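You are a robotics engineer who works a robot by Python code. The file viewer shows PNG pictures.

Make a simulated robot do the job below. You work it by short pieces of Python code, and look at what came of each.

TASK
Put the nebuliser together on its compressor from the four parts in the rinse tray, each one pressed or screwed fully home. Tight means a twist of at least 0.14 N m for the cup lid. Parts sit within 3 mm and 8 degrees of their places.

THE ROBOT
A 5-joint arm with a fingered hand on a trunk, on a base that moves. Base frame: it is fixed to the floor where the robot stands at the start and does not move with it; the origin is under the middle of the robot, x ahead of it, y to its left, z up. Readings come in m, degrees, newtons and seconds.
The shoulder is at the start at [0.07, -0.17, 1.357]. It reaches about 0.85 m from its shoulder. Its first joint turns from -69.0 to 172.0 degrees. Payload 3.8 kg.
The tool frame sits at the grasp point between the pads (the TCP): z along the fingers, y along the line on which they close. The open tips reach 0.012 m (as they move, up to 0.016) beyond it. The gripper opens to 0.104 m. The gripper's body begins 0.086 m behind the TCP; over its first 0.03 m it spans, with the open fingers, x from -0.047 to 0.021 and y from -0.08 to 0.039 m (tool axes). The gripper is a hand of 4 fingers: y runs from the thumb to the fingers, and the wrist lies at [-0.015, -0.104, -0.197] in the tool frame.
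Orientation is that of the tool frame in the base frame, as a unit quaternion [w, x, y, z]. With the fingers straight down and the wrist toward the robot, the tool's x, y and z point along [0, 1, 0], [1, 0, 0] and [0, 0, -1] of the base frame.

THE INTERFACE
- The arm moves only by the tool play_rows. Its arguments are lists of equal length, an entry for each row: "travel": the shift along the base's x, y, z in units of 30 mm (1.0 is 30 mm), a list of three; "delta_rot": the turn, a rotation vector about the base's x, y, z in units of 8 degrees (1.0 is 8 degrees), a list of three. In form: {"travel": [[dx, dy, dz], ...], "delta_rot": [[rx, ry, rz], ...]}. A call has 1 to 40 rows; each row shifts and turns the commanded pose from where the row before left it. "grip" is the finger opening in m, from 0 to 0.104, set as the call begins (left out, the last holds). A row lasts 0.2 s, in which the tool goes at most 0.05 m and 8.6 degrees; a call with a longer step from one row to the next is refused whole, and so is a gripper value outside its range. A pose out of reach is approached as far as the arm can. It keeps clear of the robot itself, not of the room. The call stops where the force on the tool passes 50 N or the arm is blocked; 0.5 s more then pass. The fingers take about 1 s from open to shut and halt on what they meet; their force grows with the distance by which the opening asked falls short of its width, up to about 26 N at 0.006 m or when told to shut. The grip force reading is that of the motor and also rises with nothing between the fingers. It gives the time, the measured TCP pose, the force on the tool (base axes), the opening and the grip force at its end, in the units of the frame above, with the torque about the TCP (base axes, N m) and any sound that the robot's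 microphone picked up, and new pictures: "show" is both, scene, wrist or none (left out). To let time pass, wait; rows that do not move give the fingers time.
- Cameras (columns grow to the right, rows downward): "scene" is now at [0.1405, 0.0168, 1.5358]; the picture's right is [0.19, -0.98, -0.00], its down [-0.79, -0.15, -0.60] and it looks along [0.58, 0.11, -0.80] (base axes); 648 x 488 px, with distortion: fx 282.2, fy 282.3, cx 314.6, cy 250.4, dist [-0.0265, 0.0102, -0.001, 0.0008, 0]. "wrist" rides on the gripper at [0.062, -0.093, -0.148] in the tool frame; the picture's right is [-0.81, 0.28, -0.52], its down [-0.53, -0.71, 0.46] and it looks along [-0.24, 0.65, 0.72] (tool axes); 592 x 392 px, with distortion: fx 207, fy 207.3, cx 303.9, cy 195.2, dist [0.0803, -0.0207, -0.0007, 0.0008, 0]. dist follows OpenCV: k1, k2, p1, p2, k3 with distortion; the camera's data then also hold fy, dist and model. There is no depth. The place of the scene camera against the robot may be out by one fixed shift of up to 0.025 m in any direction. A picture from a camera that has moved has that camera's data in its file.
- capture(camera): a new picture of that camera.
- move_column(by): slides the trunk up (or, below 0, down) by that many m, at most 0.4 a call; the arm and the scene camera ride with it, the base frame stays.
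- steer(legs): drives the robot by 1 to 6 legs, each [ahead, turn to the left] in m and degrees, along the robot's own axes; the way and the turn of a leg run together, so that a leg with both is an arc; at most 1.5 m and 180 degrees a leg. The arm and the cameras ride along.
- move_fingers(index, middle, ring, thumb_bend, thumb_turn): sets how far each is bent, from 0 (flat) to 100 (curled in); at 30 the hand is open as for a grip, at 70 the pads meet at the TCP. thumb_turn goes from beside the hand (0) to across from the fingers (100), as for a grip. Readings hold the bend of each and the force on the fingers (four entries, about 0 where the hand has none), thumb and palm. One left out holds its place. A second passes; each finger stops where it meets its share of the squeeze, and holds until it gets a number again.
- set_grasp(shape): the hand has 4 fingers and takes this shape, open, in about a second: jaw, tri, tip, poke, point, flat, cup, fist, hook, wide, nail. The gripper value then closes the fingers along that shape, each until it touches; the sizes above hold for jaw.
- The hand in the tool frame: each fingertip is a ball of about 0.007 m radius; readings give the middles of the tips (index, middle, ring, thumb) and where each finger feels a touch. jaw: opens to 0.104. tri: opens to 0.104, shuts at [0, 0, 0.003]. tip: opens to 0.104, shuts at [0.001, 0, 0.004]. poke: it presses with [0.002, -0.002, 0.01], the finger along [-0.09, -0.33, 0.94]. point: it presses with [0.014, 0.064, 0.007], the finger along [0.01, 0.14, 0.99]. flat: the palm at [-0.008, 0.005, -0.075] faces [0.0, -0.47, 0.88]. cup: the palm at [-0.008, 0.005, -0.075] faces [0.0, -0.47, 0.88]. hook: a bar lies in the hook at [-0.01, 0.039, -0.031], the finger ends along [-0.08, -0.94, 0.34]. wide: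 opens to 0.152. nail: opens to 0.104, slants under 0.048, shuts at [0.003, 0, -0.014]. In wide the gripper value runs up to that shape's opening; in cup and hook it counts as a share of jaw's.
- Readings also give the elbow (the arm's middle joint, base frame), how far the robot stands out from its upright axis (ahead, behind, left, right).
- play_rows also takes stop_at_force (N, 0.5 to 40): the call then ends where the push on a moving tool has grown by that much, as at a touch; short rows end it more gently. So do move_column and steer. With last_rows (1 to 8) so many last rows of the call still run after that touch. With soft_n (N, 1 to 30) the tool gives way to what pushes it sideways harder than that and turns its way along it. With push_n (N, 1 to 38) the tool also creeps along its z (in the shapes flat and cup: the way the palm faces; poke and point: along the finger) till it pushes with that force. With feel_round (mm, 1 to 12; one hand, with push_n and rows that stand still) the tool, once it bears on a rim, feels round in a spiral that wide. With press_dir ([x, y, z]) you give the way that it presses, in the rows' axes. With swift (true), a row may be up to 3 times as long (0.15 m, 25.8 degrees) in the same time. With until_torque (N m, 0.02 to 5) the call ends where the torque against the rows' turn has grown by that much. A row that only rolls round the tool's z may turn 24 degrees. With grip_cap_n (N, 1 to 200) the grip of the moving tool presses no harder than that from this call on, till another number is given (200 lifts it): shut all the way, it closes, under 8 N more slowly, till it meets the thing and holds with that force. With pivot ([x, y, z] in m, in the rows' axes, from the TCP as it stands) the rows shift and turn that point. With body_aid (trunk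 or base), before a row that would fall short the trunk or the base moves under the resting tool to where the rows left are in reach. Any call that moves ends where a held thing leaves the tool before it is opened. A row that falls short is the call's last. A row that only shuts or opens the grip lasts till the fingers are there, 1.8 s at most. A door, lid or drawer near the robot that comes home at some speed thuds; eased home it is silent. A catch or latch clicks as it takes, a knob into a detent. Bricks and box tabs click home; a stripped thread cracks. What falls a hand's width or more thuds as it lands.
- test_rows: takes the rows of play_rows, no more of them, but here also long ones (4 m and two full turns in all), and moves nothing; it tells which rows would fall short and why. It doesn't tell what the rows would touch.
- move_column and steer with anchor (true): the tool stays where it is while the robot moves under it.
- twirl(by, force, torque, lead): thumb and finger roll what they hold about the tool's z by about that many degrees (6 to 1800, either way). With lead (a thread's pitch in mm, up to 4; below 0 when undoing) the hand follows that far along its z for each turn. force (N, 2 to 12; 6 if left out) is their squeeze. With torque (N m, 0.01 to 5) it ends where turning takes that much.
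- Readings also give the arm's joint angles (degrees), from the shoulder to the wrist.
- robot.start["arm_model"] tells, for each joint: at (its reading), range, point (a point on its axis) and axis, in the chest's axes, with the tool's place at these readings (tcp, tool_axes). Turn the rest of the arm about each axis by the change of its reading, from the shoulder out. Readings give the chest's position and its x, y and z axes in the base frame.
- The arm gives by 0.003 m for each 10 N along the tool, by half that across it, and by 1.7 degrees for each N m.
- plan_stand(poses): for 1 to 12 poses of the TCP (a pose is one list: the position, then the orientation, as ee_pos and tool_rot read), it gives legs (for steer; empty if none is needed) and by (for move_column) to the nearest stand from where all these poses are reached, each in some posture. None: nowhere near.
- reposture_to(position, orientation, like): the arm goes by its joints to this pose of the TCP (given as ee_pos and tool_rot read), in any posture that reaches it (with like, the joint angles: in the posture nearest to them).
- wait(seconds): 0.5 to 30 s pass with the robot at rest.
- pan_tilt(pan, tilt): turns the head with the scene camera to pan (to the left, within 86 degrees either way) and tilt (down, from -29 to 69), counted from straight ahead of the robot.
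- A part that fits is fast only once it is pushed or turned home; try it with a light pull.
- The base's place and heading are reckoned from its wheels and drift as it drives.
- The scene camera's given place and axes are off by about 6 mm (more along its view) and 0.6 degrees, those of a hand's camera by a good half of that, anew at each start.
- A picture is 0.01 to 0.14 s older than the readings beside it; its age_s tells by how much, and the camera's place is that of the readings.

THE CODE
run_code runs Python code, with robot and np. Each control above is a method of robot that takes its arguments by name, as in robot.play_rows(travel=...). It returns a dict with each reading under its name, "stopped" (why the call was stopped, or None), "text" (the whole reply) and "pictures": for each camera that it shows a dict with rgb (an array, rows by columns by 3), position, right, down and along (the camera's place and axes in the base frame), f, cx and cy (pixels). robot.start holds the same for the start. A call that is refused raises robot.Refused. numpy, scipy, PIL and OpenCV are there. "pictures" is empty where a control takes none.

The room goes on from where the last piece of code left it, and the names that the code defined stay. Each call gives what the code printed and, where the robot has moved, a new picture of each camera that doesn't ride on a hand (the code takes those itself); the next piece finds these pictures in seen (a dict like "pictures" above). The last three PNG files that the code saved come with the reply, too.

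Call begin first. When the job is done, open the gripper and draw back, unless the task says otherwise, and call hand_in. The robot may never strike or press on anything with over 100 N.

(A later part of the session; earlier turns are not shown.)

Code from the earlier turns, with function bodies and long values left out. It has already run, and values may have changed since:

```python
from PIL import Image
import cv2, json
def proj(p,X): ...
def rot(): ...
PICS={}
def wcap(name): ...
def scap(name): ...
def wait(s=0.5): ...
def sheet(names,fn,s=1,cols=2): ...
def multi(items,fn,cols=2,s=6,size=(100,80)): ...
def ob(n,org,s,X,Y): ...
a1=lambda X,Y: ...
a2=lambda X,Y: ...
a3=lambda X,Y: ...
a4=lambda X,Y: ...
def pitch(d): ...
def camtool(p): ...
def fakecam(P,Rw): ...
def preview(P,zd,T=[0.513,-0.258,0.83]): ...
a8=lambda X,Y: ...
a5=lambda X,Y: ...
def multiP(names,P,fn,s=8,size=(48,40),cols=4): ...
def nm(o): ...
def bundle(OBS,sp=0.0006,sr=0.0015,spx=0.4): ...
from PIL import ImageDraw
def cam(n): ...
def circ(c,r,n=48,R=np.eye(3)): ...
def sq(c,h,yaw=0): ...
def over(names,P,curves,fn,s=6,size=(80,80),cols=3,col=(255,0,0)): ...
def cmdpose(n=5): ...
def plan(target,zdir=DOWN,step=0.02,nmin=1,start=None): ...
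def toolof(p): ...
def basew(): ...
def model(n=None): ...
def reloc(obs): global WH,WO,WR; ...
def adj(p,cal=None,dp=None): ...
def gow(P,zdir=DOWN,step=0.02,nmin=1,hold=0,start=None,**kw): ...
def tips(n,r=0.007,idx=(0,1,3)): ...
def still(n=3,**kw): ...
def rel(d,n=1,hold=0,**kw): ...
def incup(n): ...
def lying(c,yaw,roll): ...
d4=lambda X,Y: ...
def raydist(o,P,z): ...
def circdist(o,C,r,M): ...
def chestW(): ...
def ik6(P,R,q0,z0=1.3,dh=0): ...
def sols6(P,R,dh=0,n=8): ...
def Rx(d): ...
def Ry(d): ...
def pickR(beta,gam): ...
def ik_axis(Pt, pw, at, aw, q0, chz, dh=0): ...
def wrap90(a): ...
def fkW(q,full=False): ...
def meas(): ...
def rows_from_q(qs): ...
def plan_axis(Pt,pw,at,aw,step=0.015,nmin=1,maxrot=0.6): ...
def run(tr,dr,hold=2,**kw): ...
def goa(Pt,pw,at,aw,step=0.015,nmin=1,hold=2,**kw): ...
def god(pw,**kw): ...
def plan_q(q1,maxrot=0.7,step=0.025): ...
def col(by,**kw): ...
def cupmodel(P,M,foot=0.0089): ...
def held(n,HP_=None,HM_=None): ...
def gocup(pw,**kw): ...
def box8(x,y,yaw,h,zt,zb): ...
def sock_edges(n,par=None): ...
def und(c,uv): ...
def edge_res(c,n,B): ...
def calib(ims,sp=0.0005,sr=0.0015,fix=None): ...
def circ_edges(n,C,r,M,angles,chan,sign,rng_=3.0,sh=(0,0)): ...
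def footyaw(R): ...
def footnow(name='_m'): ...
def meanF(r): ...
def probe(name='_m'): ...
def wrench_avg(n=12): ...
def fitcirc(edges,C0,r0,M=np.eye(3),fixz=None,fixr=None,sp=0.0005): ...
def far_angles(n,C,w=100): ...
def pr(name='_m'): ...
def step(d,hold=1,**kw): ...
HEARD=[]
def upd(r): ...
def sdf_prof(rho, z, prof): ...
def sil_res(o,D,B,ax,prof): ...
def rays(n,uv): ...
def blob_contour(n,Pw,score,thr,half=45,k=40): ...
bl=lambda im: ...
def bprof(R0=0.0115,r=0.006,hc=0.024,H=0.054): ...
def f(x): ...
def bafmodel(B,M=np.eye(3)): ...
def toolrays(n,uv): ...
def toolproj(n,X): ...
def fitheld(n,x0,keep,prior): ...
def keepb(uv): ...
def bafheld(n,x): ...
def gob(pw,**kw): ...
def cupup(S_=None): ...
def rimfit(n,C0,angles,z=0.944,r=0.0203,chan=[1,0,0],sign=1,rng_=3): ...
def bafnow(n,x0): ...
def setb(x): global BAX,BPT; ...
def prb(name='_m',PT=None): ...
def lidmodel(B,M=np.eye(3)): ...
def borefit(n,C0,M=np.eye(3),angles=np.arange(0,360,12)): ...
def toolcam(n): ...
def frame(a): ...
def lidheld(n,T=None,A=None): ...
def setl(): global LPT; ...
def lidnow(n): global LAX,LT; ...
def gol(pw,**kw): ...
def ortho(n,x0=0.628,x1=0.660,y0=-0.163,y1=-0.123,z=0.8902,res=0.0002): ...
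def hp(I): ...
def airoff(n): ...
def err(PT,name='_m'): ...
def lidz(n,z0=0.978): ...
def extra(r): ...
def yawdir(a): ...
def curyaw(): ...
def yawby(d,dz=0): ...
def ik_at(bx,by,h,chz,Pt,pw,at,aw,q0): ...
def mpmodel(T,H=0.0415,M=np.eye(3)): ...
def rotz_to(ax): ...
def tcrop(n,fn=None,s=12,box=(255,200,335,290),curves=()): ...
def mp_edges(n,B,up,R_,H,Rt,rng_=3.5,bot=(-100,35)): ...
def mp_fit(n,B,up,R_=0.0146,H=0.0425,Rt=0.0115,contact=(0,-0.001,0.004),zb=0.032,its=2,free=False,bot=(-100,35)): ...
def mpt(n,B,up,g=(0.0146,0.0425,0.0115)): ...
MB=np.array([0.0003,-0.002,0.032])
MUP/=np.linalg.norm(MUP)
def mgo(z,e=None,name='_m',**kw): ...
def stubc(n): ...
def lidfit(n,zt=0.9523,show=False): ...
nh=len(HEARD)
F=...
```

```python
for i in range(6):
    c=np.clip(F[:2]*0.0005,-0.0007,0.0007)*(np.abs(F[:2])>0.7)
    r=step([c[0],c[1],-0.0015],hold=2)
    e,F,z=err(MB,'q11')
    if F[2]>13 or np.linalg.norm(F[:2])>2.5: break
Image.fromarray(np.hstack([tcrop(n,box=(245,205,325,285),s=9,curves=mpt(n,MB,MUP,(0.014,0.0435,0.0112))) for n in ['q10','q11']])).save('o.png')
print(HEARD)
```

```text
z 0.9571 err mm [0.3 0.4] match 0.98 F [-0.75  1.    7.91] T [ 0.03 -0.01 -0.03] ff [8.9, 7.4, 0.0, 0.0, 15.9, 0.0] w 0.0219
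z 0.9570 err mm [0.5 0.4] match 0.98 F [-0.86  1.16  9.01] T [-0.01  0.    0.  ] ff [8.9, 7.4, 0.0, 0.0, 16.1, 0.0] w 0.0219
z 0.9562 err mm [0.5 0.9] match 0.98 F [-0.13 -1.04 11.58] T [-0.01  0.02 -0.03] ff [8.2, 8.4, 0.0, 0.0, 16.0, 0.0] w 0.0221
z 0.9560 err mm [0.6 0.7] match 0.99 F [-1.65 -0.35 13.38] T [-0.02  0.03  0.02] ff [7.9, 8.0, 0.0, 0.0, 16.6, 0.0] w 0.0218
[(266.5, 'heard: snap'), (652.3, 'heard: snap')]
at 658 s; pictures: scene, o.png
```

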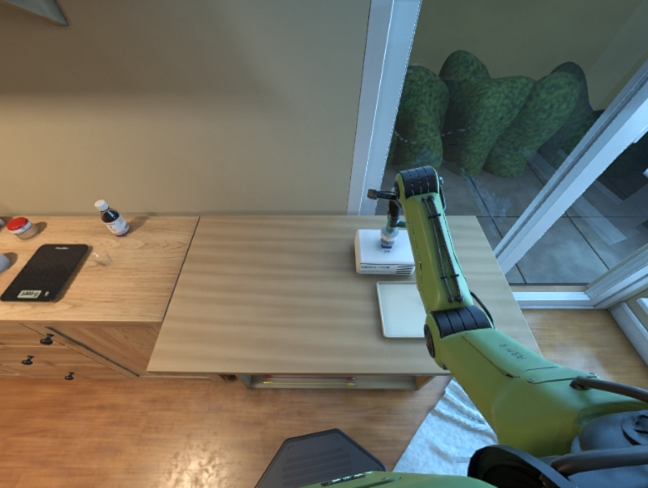

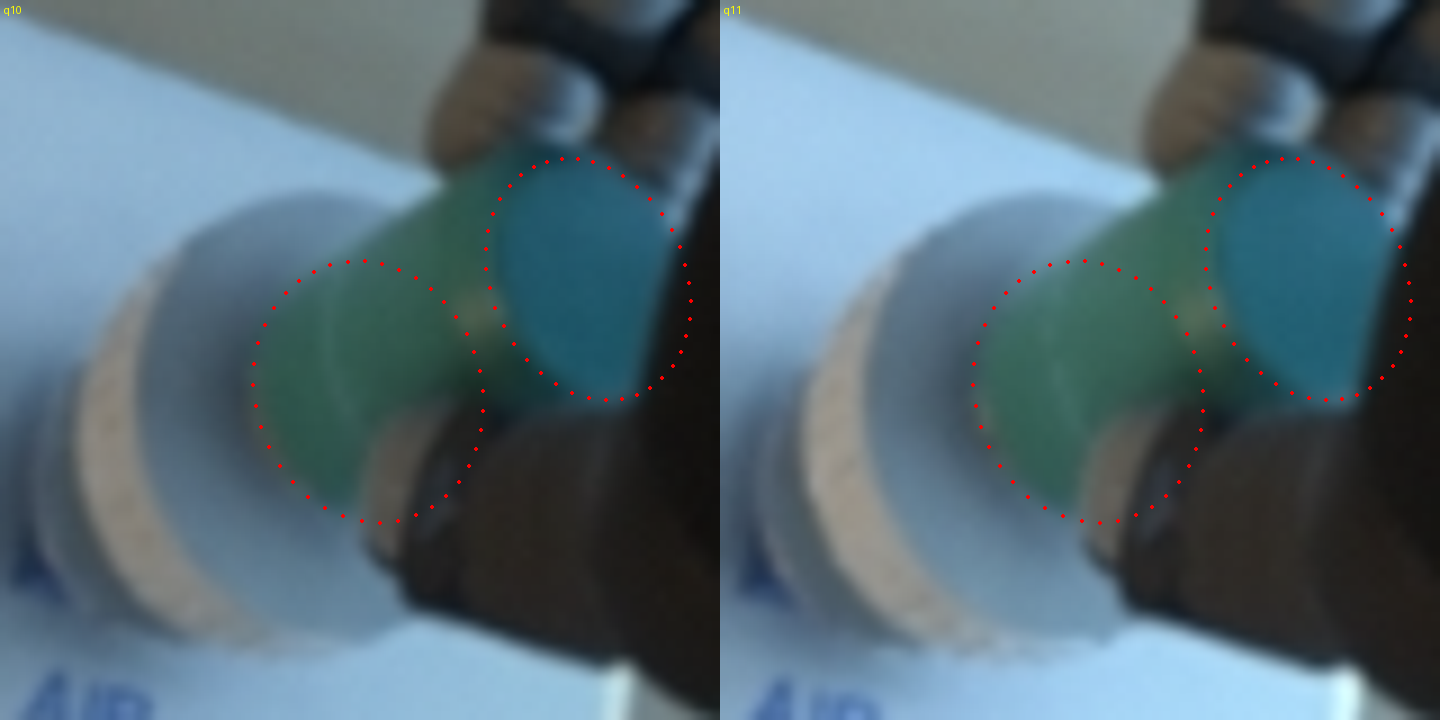

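```python
for i in range(8):
    c=np.clip(F[:2]*0.0004,-0.0006,0.0006)*(np.abs(F[:2])>0.7)
    r=step([c[0],c[1],0.0012],hold=2)
    e,F,z=err(MB,'q12')
    if F[2]<5: break
r=still(8,grip=0.06); extra(r)
e,F,z=err(MB,'q13')
Image.fromarray(np.hstack([tcrop(n,box=(235,185,345,295),s=7) for n in ['q12','q13']])).save('o.png')
print(HEARD)
```

```text
z 0.9560 err mm [0.3 0.6] match 0.98 F [-0.06  0.33 11.55] T [-0.02  0.   -0.01] ff [8.4, 8.0, 0.1, 0.0, 16.0, 0.0] w 0.0218
z 0.9562 err mm [0.1 0.9] match 0.98 F [ 0.27 -0.9  10.3 ] T [-0.   -0.01 -0.05] ff [8.4, 8.4, 0.0, 0.0, 15.4, 0.0] w 0.0218
z 0.9563 err mm [0.3 0.6] match 0.98 F [-0.83  0.22  9.15] T [-0.01 -0.02 -0.05] ff [8.0, 7.6, 0.0, 0.0, 15.8, 0.0] w 0.0221
z 0.9571 err mm [0.  0.7] match 0.98 F [-0.84  0.72  7.28] T [ 0.02 -0.02 -0.02] ff [8.1, 7.3, 0.0, 0.0, 15.5, 0.0] w 0.0221
z 0.9560 err mm [-0.1  0.2] match 0.98 F [1.14 0.77 6.05] T [ 0.   -0.03  0.02] ff [8.4, 6.7, 0.1, 0.0, 14.5, 0.1] w 0.0205
z 0.9575 err mm [-0.3  0.6] match 0.98 F [0.2  1.24 3.6 ] T [0.   0.01 0.01] ff [8.1, 6.4, 0.0, 0.0, 14.4, 0.0] w 0.0204
t 667.8 W [ 0.6761 -0.1423  0.9876] z [-0.043 -0.015 -0.999] yaw -13.5 F [-1.   0.1 -0.5] T [-0.   -0.01 -0.02] w 0.0605 ff [0.0, 0.0, 0.0, 0.0, 0.1, 0.1] q [ 30.7  14.5  82.3 -81.   19.7] chz 1.3706 stop None
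   >> mean force: [0.0, 0.08, 0.62]
   >> mean force: [0.0, 0.08, 0.62]
   >> wrist_torque: [0.0, -0.01, -0.02]
   >> fingertips: [[0.0096, 0.0379, 0.0036], [-0.0095, 0.0371, 0.004], [-0.0252, -0.0067, -0.0558], [-0.0006, -0.0388, 0.0024]]
z 0.9543 err mm [-0.5 -0.4] match 0.98 F [-0.38  0.05 -0.13] T [ 0.02 -0.   -0.01] ff [0.1, 0.0, 0.0, 0.0, 0.1, 0.0] w 0.0605
[(266.5, 'heard: snap'), (652.3, 'heard: snap')]
at 668 s; pictures: scene, o.png
```

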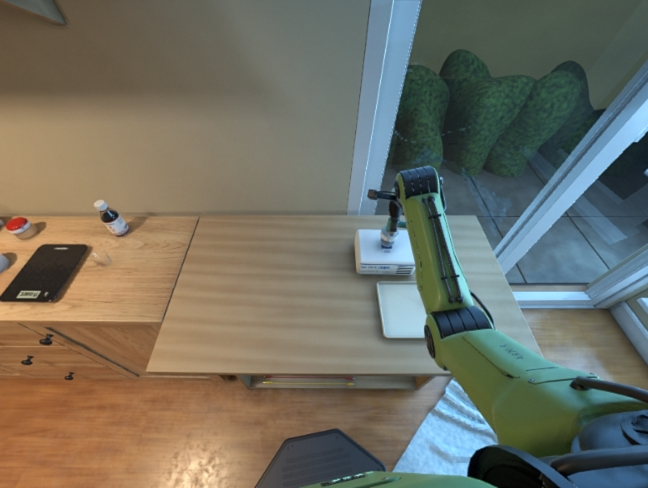

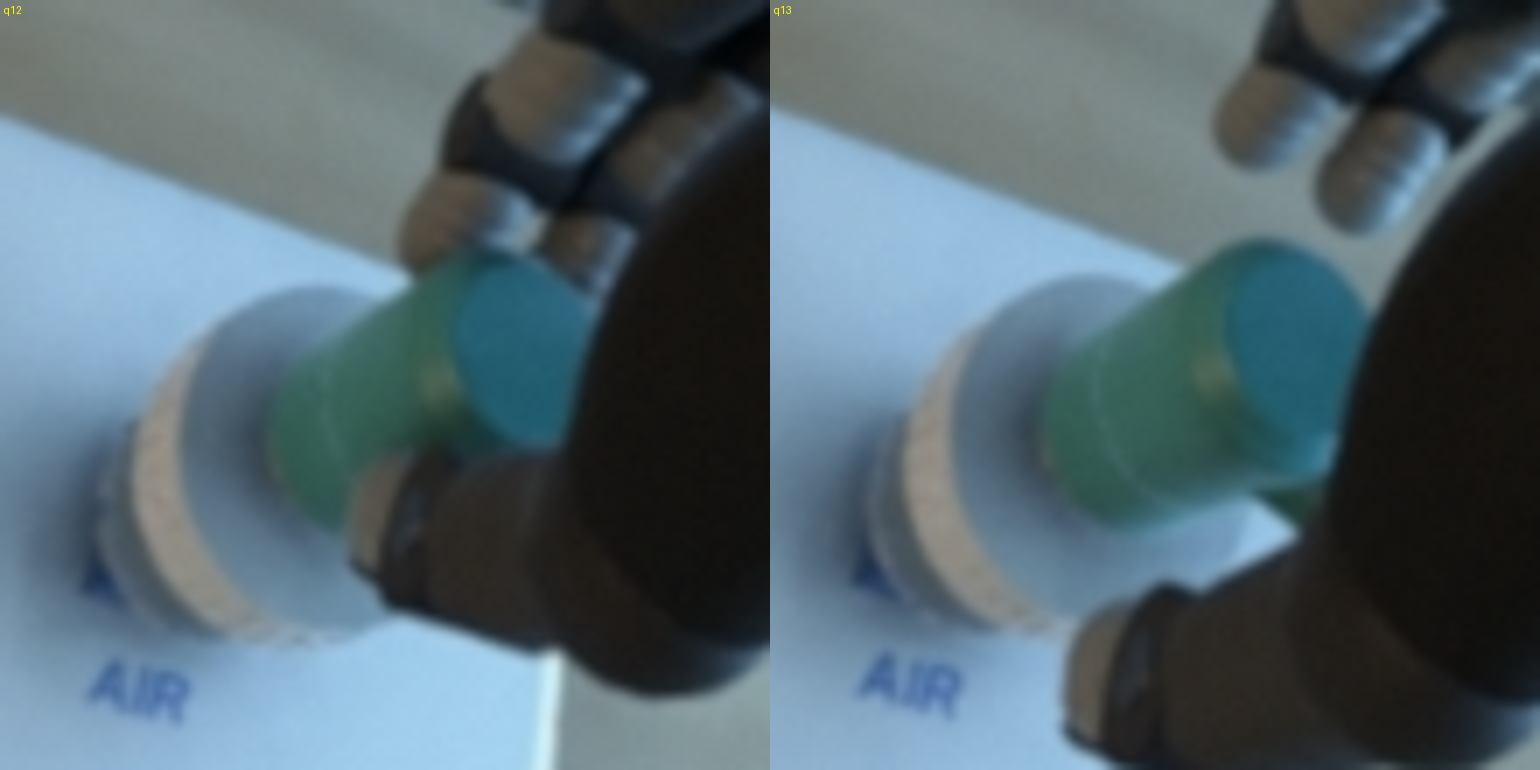

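```python
r=col(0.06)
pr('r0')
r=god([0.62,-0.22,1.07],hold=1,step=0.015)
r=god([0.58,-0.26,1.06],hold=1,step=0.015)
r=col(-0.06)
def clearance(qs):
    box=np.array([[x,y,z] for x in np.linspace(-0.047,0.024,4) for y in np.linspace(-0.08,0.06,6) for z in np.linspace(-0.2,0.012,10)]+[[0.062+a,-0.093+b,-0.148+c] for a in(-.025,.025) for b in(-.025,.025) for c in(-.025,.025)])
    m=[9,9,9]
    for q in qs:
        P,R=fkW(q); X=P+box@R.T
        d=np.hypot(np.maximum(np.linalg.norm(X[:,:2]-[0.6725,-0.1434],axis=1)-0.045,0),np.maximum(X[:,2]-1.002,0)).min()
        dd=np.maximum(np.maximum([0.6,-0.23,0]-X,X-[0.745,-0.055,0.89]),0); d2=np.linalg.norm(dd,axis=1).min()
        m=np.minimum(m,[d,d2,X[:,2].min()-0.84])
    return np.round(m,3),(P+R@[0.062,-0.093,-0.148]).round(3),(R@[-0.24,0.65,0.72]).round(2)
for tgt,pt in [((0.69,-0.275,0.985),62),((0.69,-0.29,0.985),62),((0.68,-0.28,0.99),55)]:
    try:
        tr,dr,qs=plan_axis([0,0,0],tgt,[0,0,1],pitch(pt)); print(tgt,len(tr),qs[-1].round(0),clearance(qs))
    except Exception as e: print(tgt,e)
```

```text
t 669.6 W [ 0.6752 -0.1412  1.0453] z [-0.043 -0.015 -0.999] yaw -13.5 F [ 0.4 -0.3 -0.3] T [-0.01 -0.02  0.01] w 0.0605 ff [0.0, 0.0, 0.0, 0.0, 0.0, 0.0] q [ 30.5  14.5  82.3 -80.9  19.7] chz 1.4315 stop None
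tcp [ 0.6754 -0.1417  1.0459] F [ 0.07  0.16 -0.43] T [-0.    0.03  0.02] ff [0.1, 0.0, 0.0, 0.0, 0.0, 0.0] w 0.0605 None []
t 672.1 W [ 0.6206 -0.2204  1.0702] z [-0.002 -0.001 -1.   ] yaw -33.0 F [0.2 1.  0.5] T [-0.    0.04  0.  ] w 0.0605 ff [0.0, 0.0, 0.0, 0.1, 0.0, 0.0] q [ 21.7  24.7  97.8 -91.6  40.1] chz 1.4315 stop None
t 673.5 W [ 0.5803 -0.2594  1.0595] z [ 0.002  0.001 -1.   ] yaw -45.0 F [-0.8 -0.3 -1.5] T [-0.01  0.01 -0.04] w 0.0605 ff [0.0, 0.0, 0.0, 0.0, 0.0, 0.1] q [ 14.9  29.9 103.2 -95.9  53.5] chz 1.4315 stop None
t 674.8 W [ 0.5796 -0.2589  1.0005] z [ 0.004 -0.001 -1.   ] yaw -45.0 F [0.9 0.6 0.6] T [0.05 0.02 0.03] w 0.0605 ff [0.0, 0.1, 0.0, 0.0, 0.1, 0.0] q [ 14.9  30.  103.1 -95.9  53.5] chz 1.3724 stop None
(0.69, -0.275, 0.985) 30 [ 8. 33. 61. 28. 18.] (array([0.057, 0.044, 0.065]), array([ 0.507, -0.245,  0.96 ]), array([ 0.96, -0.04,  0.27]))
(0.69, -0.29, 0.985) 31 [ 9. 34. 59. 30. 19.] (array([0.067, 0.05 , 0.065]), array([ 0.507, -0.258,  0.96 ]), array([ 0.96, -0.05,  0.27]))
(0.68, -0.28, 0.99) 27 [ 4. 36. 71. 15. 24.] (array([0.063, 0.048, 0.074]), array([ 0.496, -0.244,  0.989]), array([ 0.98, -0.08,  0.15]))
at 675 s; pictures: scene
```

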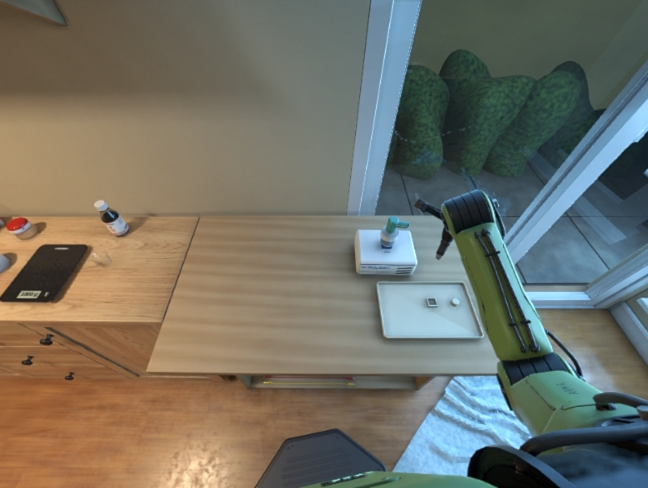

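```python
wait(0.5); wcap('r1')
r=goa([0,0,0],(0.69,-0.275,0.985),[0,0,1],pitch(62),stop_at_force=5)
wait(0.5); wcap('r2')
sheet(['r1','r2'],'o2.png',s=1.3,cols=2)
A=np.array([0.6725,-0.1434,0.945])
pk=over(['r2'],A,[],'o.png',s=6,size=(170,200),cols=1)
print(HEARD)
```

```text
t 681.8 W [ 0.6895 -0.2748  0.9855] z [ 0.881 -0.002 -0.472] yaw 32.9 F [-0.5  1.1  0.5] T [0.04 0.   0.02] w 0.0605 ff [0.1, 0.0, 0.0, 0.0, 0.0, 0.0] q [ 8.3 32.5 62.  27.2 17.4] chz 1.3724 stop None
   >> mean force: [0.38, 0.08, 0.02]
[(266.5, 'heard: snap'), (652.3, 'heard: snap')]
at 682 s; pictures: scene, o2.png, o.png
```

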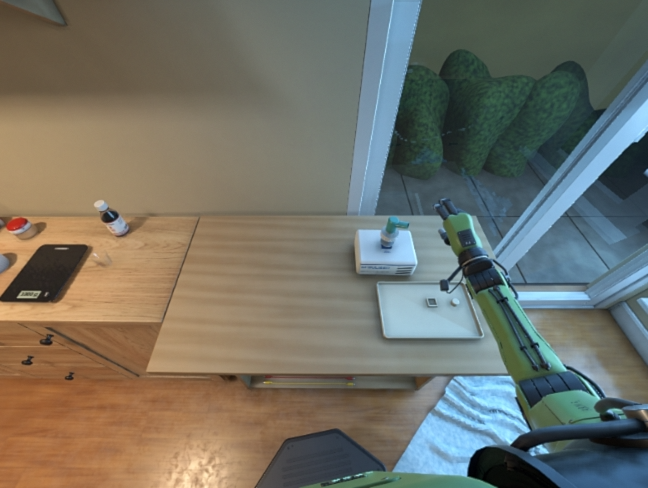

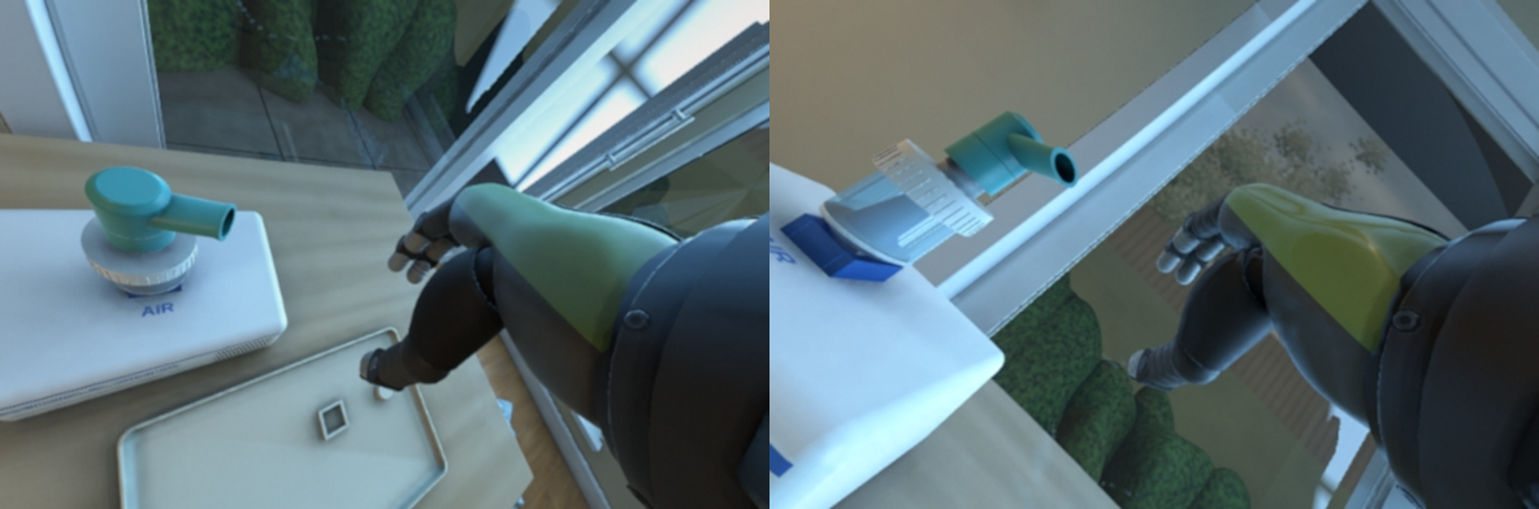

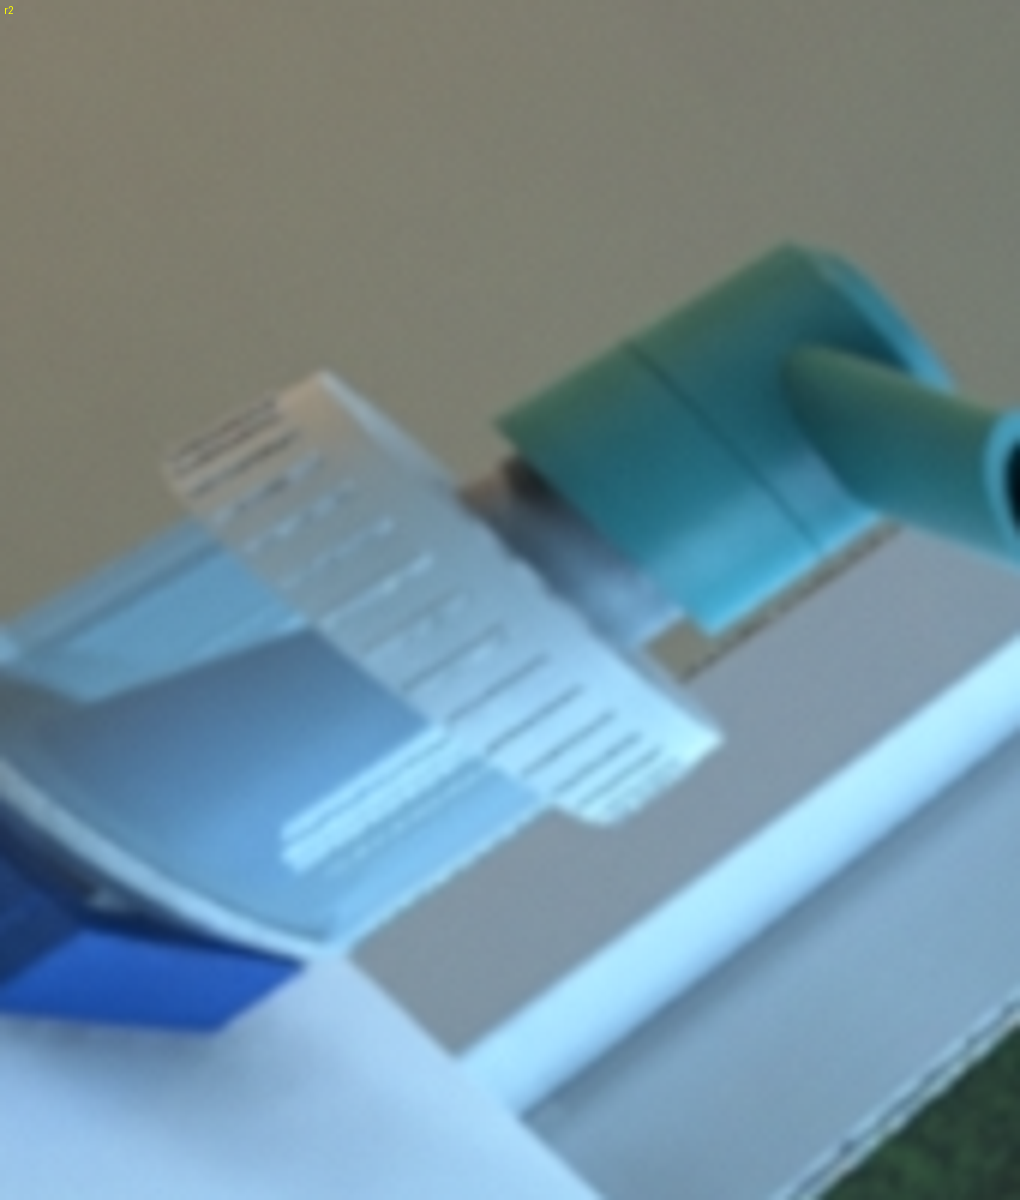

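```python
side=[n for n in PICS if 'position' in PICS[n] and PICS[n]['rgb'].shape[1]==592 and PICS[n]['position'][2]<1.0 and not n.startswith('_') and PICS[n]['position'][0]>0.45 and abs(np.array(PICS[n]['along'])[2])<0.5]
print(side)
def rect(n,res=0.00016,w=0.085,z0=0.88,z1=1.02):
    c=cam(n); A=np.array([0.6725,-0.1434,0]); d=A-c['position']; d[2]=0; d/=np.linalg.norm(d); rt=np.array([d[1],-d[0],0])
    us=np.arange(-w/2,w/2,res); zs=np.arange(z1,z0,-res); U,Z=np.meshgrid(us,zs)
    X=A+U[...,None]*rt+Z[...,None]*np.array([0,0,1.]); uv=proj(c,X.reshape(-1,3)).reshape(*U.shape,2).astype(np.float32)
    im=Image.fromarray(cv2.remap(PICS[n]['rgb'],uv[...,0],uv[...,1],cv2.INTER_CUBIC)); dr=ImageDraw.Draw(im)
    for z in np.arange(0.89,1.011,0.01):
        y=(z1-z)/res; dr.line([(0,y),(40,y)],fill=(255,0,0)); dr.text((2,y-11),'%.2f'%z,fill=(255,255,0))
    dr.text((60,4),n+' camz %.3f'%c['position'][2],fill=(255,255,0))
    return np.array(im)
sel=side[-3:]
Image.fromarray(np.hstack([rect(n) for n in sel])).save('o.png')
```

```text
['k1', 'r2']
at 682 s; pictures: o.png
```

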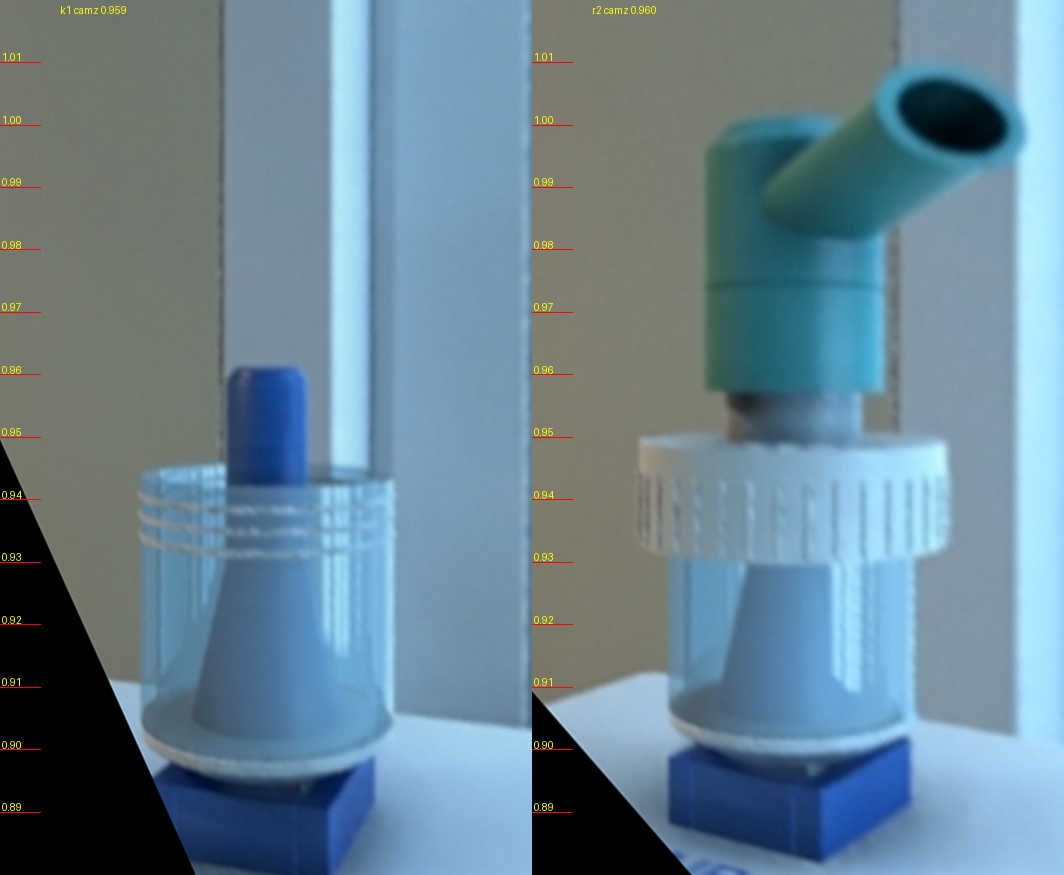

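```python
tr,dr,qs=plan_axis([0,0,0],(0.58,-0.29,1.03),[0,0,1],pitch(30)); print(len(tr),clearance(qs))
r=run(tr,dr,1)
tr,dr,qs=plan_axis([0,0,0],(0.48,-0.22,1.05),[0,0,1],pitch(15)); print(len(tr),clearance(qs))
r=run(tr,dr,2,grip=0.09)
r=wait(2); print(r['text'])
wcap('r3'); sheet(['r3'],'o2.png',s=2,cols=1)
print(airoff('r3'),HEARD)
```

```text
11 (array([0.057, 0.049, 0.067]), array([ 0.421, -0.235,  1.111]), array([ 0.93, -0.2 , -0.29]))
t 684.9 W [ 0.5805 -0.292   1.0312] z [ 0.498  0.002 -0.867] yaw 3.9 F [ 0.  -0.3 -1.5] T [0.02 0.04 0.02] w 0.0604 ff [0.1, 0.0, 0.0, 0.0, 0.1, 0.0] q [-19.5  63.  108.3 -26.8  64.3] chz 1.3724 stop None
Traceback (most recent call last):
  File "code144", line 3, in <module>
    tr,dr,qs=plan_axis([0,0,0],(0.48,-0.22,1.05),[0,0,1],pitch(15)); print(len(tr),clearance(qs))
             ~~~~~~~~~^^^^^^^^^^^^^^^^^^^^^^^^^^^^^^^^^^^^^^^^^^^^^
  File "code45", line 22, in plan_axis
    if e>1e-3: raise Exception('IK fail %s %s'%(q,e))
               ^^^^^^^^^^^^^^^^^^^^^^^^^^^^^^^^^^^^^^
Exception: IK fail [-48.0687 116.1234  97.1918  30.612   36.5099] 0.001379522188443688
at 685 s; pictures: scene
```

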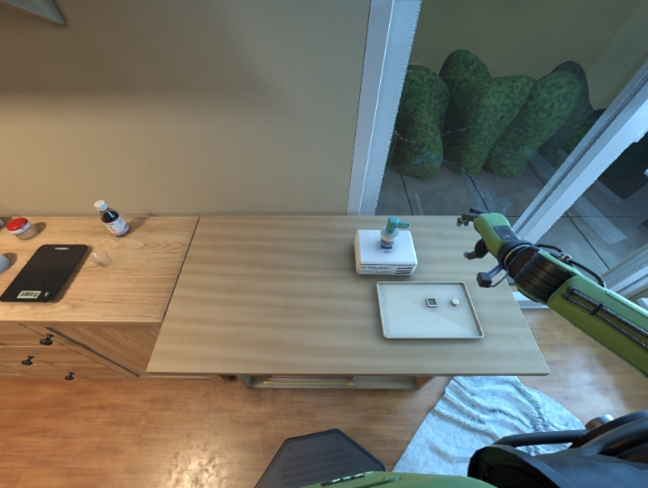

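```python
q1=np.array([-6,24,127,-88,42.])
tr,dr,qs=plan_q(q1); print(len(tr),clearance(qs),fkW(q1)[0].round(3))
print(np.array([fkW(q)[0] for q in qs]).round(3)[::2])
m,_,_=clearance(qs)
if m.min()>0.05:
    r=run(tr,dr,2,grip=0.09)
    r=col(0.05)
    r=wait(2); print(r['text'])
    wcap('r3'); sheet(['r3'],'o2.png',s=2,cols=1)
    print(airoff('r3'),HEARD)
```

```text
11 (array([0.071, 0.092, 0.111]), array([ 0.407, -0.078,  1.122]), array([ 0.55, -0.45, -0.7 ])) [ 0.479 -0.168  0.977]
[[ 0.579 -0.293  1.031]
 [ 0.569 -0.284  1.016]
 [ 0.555 -0.268  1.002]
 [ 0.537 -0.247  0.99 ]
 [ 0.516 -0.219  0.981]
 [ 0.492 -0.186  0.977]]
t 688.5 W [ 0.4802 -0.165   0.9757] z [ 0.048  0.012 -0.999] yaw -21.1 F [ 0.1 -0.4  0.8] T [ 0.01 -0.02 -0.01] w 0.0908 ff [0.1, 0.1, 0.1, 0.1, 0.0, 0.1] q [ -6.   23.7 126.7 -87.8  41.7] chz 1.3724 stop None
   >> mean force: [-0.13, 0.06, 0.34]
t 689.7 W [ 0.4801 -0.1657  1.024 ] z [ 0.048  0.012 -0.999] yaw -21.1 F [ 0.2 -0.1 -0.2] T [ 0.01  0.01 -0.02] w 0.0908 ff [0.0, 0.0, 0.0, 0.0, 0.1, 0.1] q [ -6.   23.7 126.7 -87.7  41.7] chz 1.4212 stop None
time_s: 691.7
ee_pos: [0.4883, 0.1395, 1.0245]
tool_rot: [0.006, 0.756, 0.654, 0.024]
wrist_force: [-0.2, -0.4, -0.1]
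mean force: [-0.04, 0.16, -0.01]
wrist_torque: [0.0, -0.02, 0.0]
gripper_width: 0.0908
finger_force: 0.1
shape: tri
bend: [35.0, 36.0, 95.0, 35.0, 98.0]
finger forces: [0.0, 0.0, 0.0, 0.0, 0.1, 0.1]
fingertips: [[0.0089, 0.0518, 0.0048], [-0.0086, 0.0519, 0.0037], [-0.0252, -0.0067, -0.0558], [-0.0005, -0.0533, 0.003]]
joint angles: [-6.0, 23.7, 0.0, 126.8, 0.0, -87.8, 41.7]
elbow: [0.1616, -0.0207, 1.1104]
trunk travel left (down, up): [-0.874, 0.066]
robot x, y, heading: [-0.0225, 0.2327, 23.5]
stands out: [0.492, 0.272, 0.309, 0.374]
chest position: [-0.022, 0.2331, 1.4212]
chest axes: [[0.9183, 0.3958, 0.0], [-0.3958, 0.9183, 0.0002], [0.0001, -0.0002, 1.0]]
head pan, tilt: [-9.9, 52.0]
(array([0.002 , 0.0002]), np.float32(0.8369979)) [(266.5, 'heard: snap'), (652.3, 'heard: snap')]
at 692 s; pictures: scene, o2.png
```

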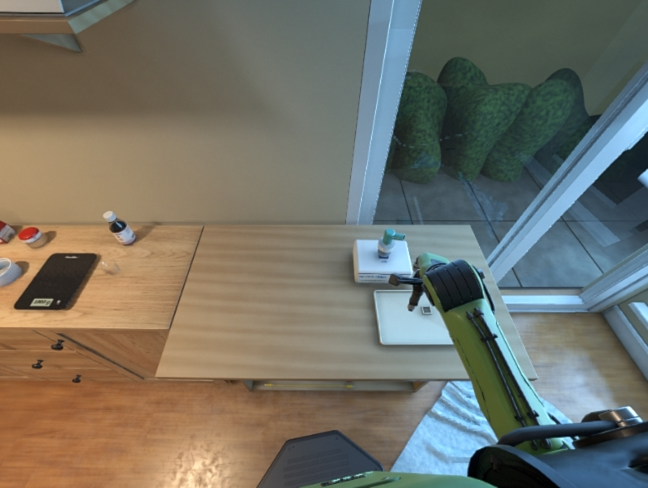

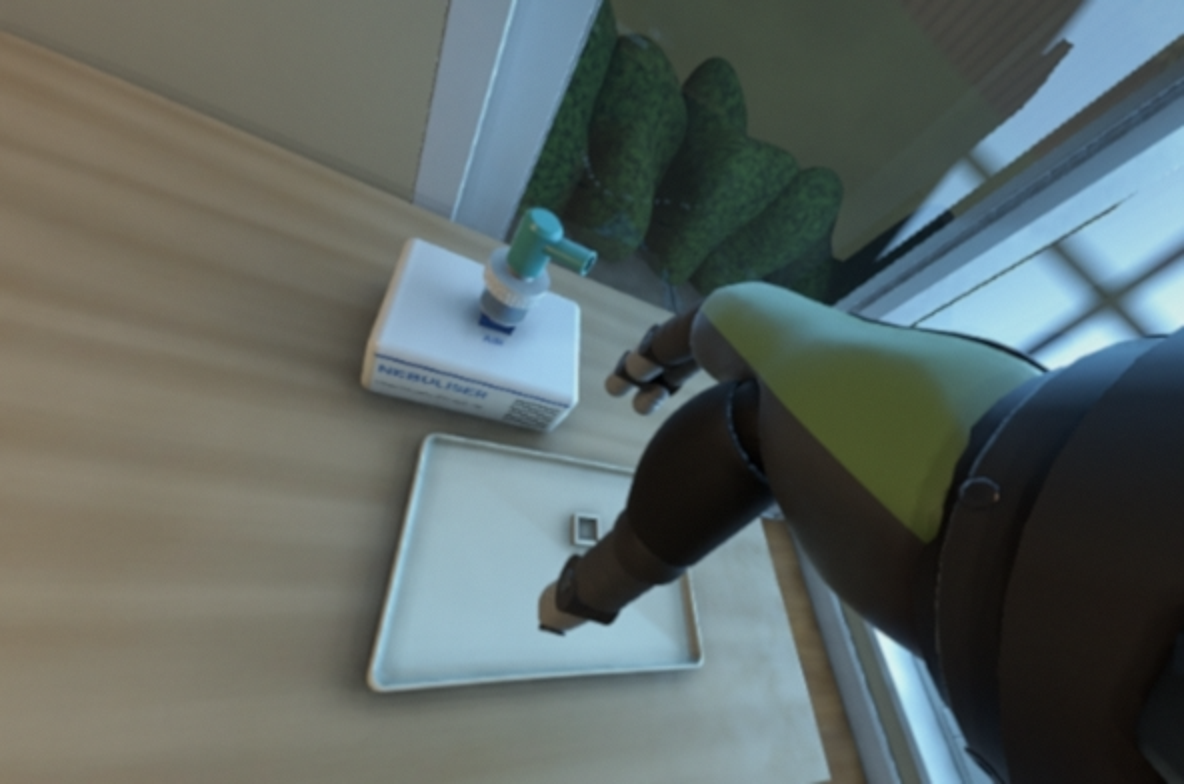

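Request:
hand_in()

```text
Handed in.
```

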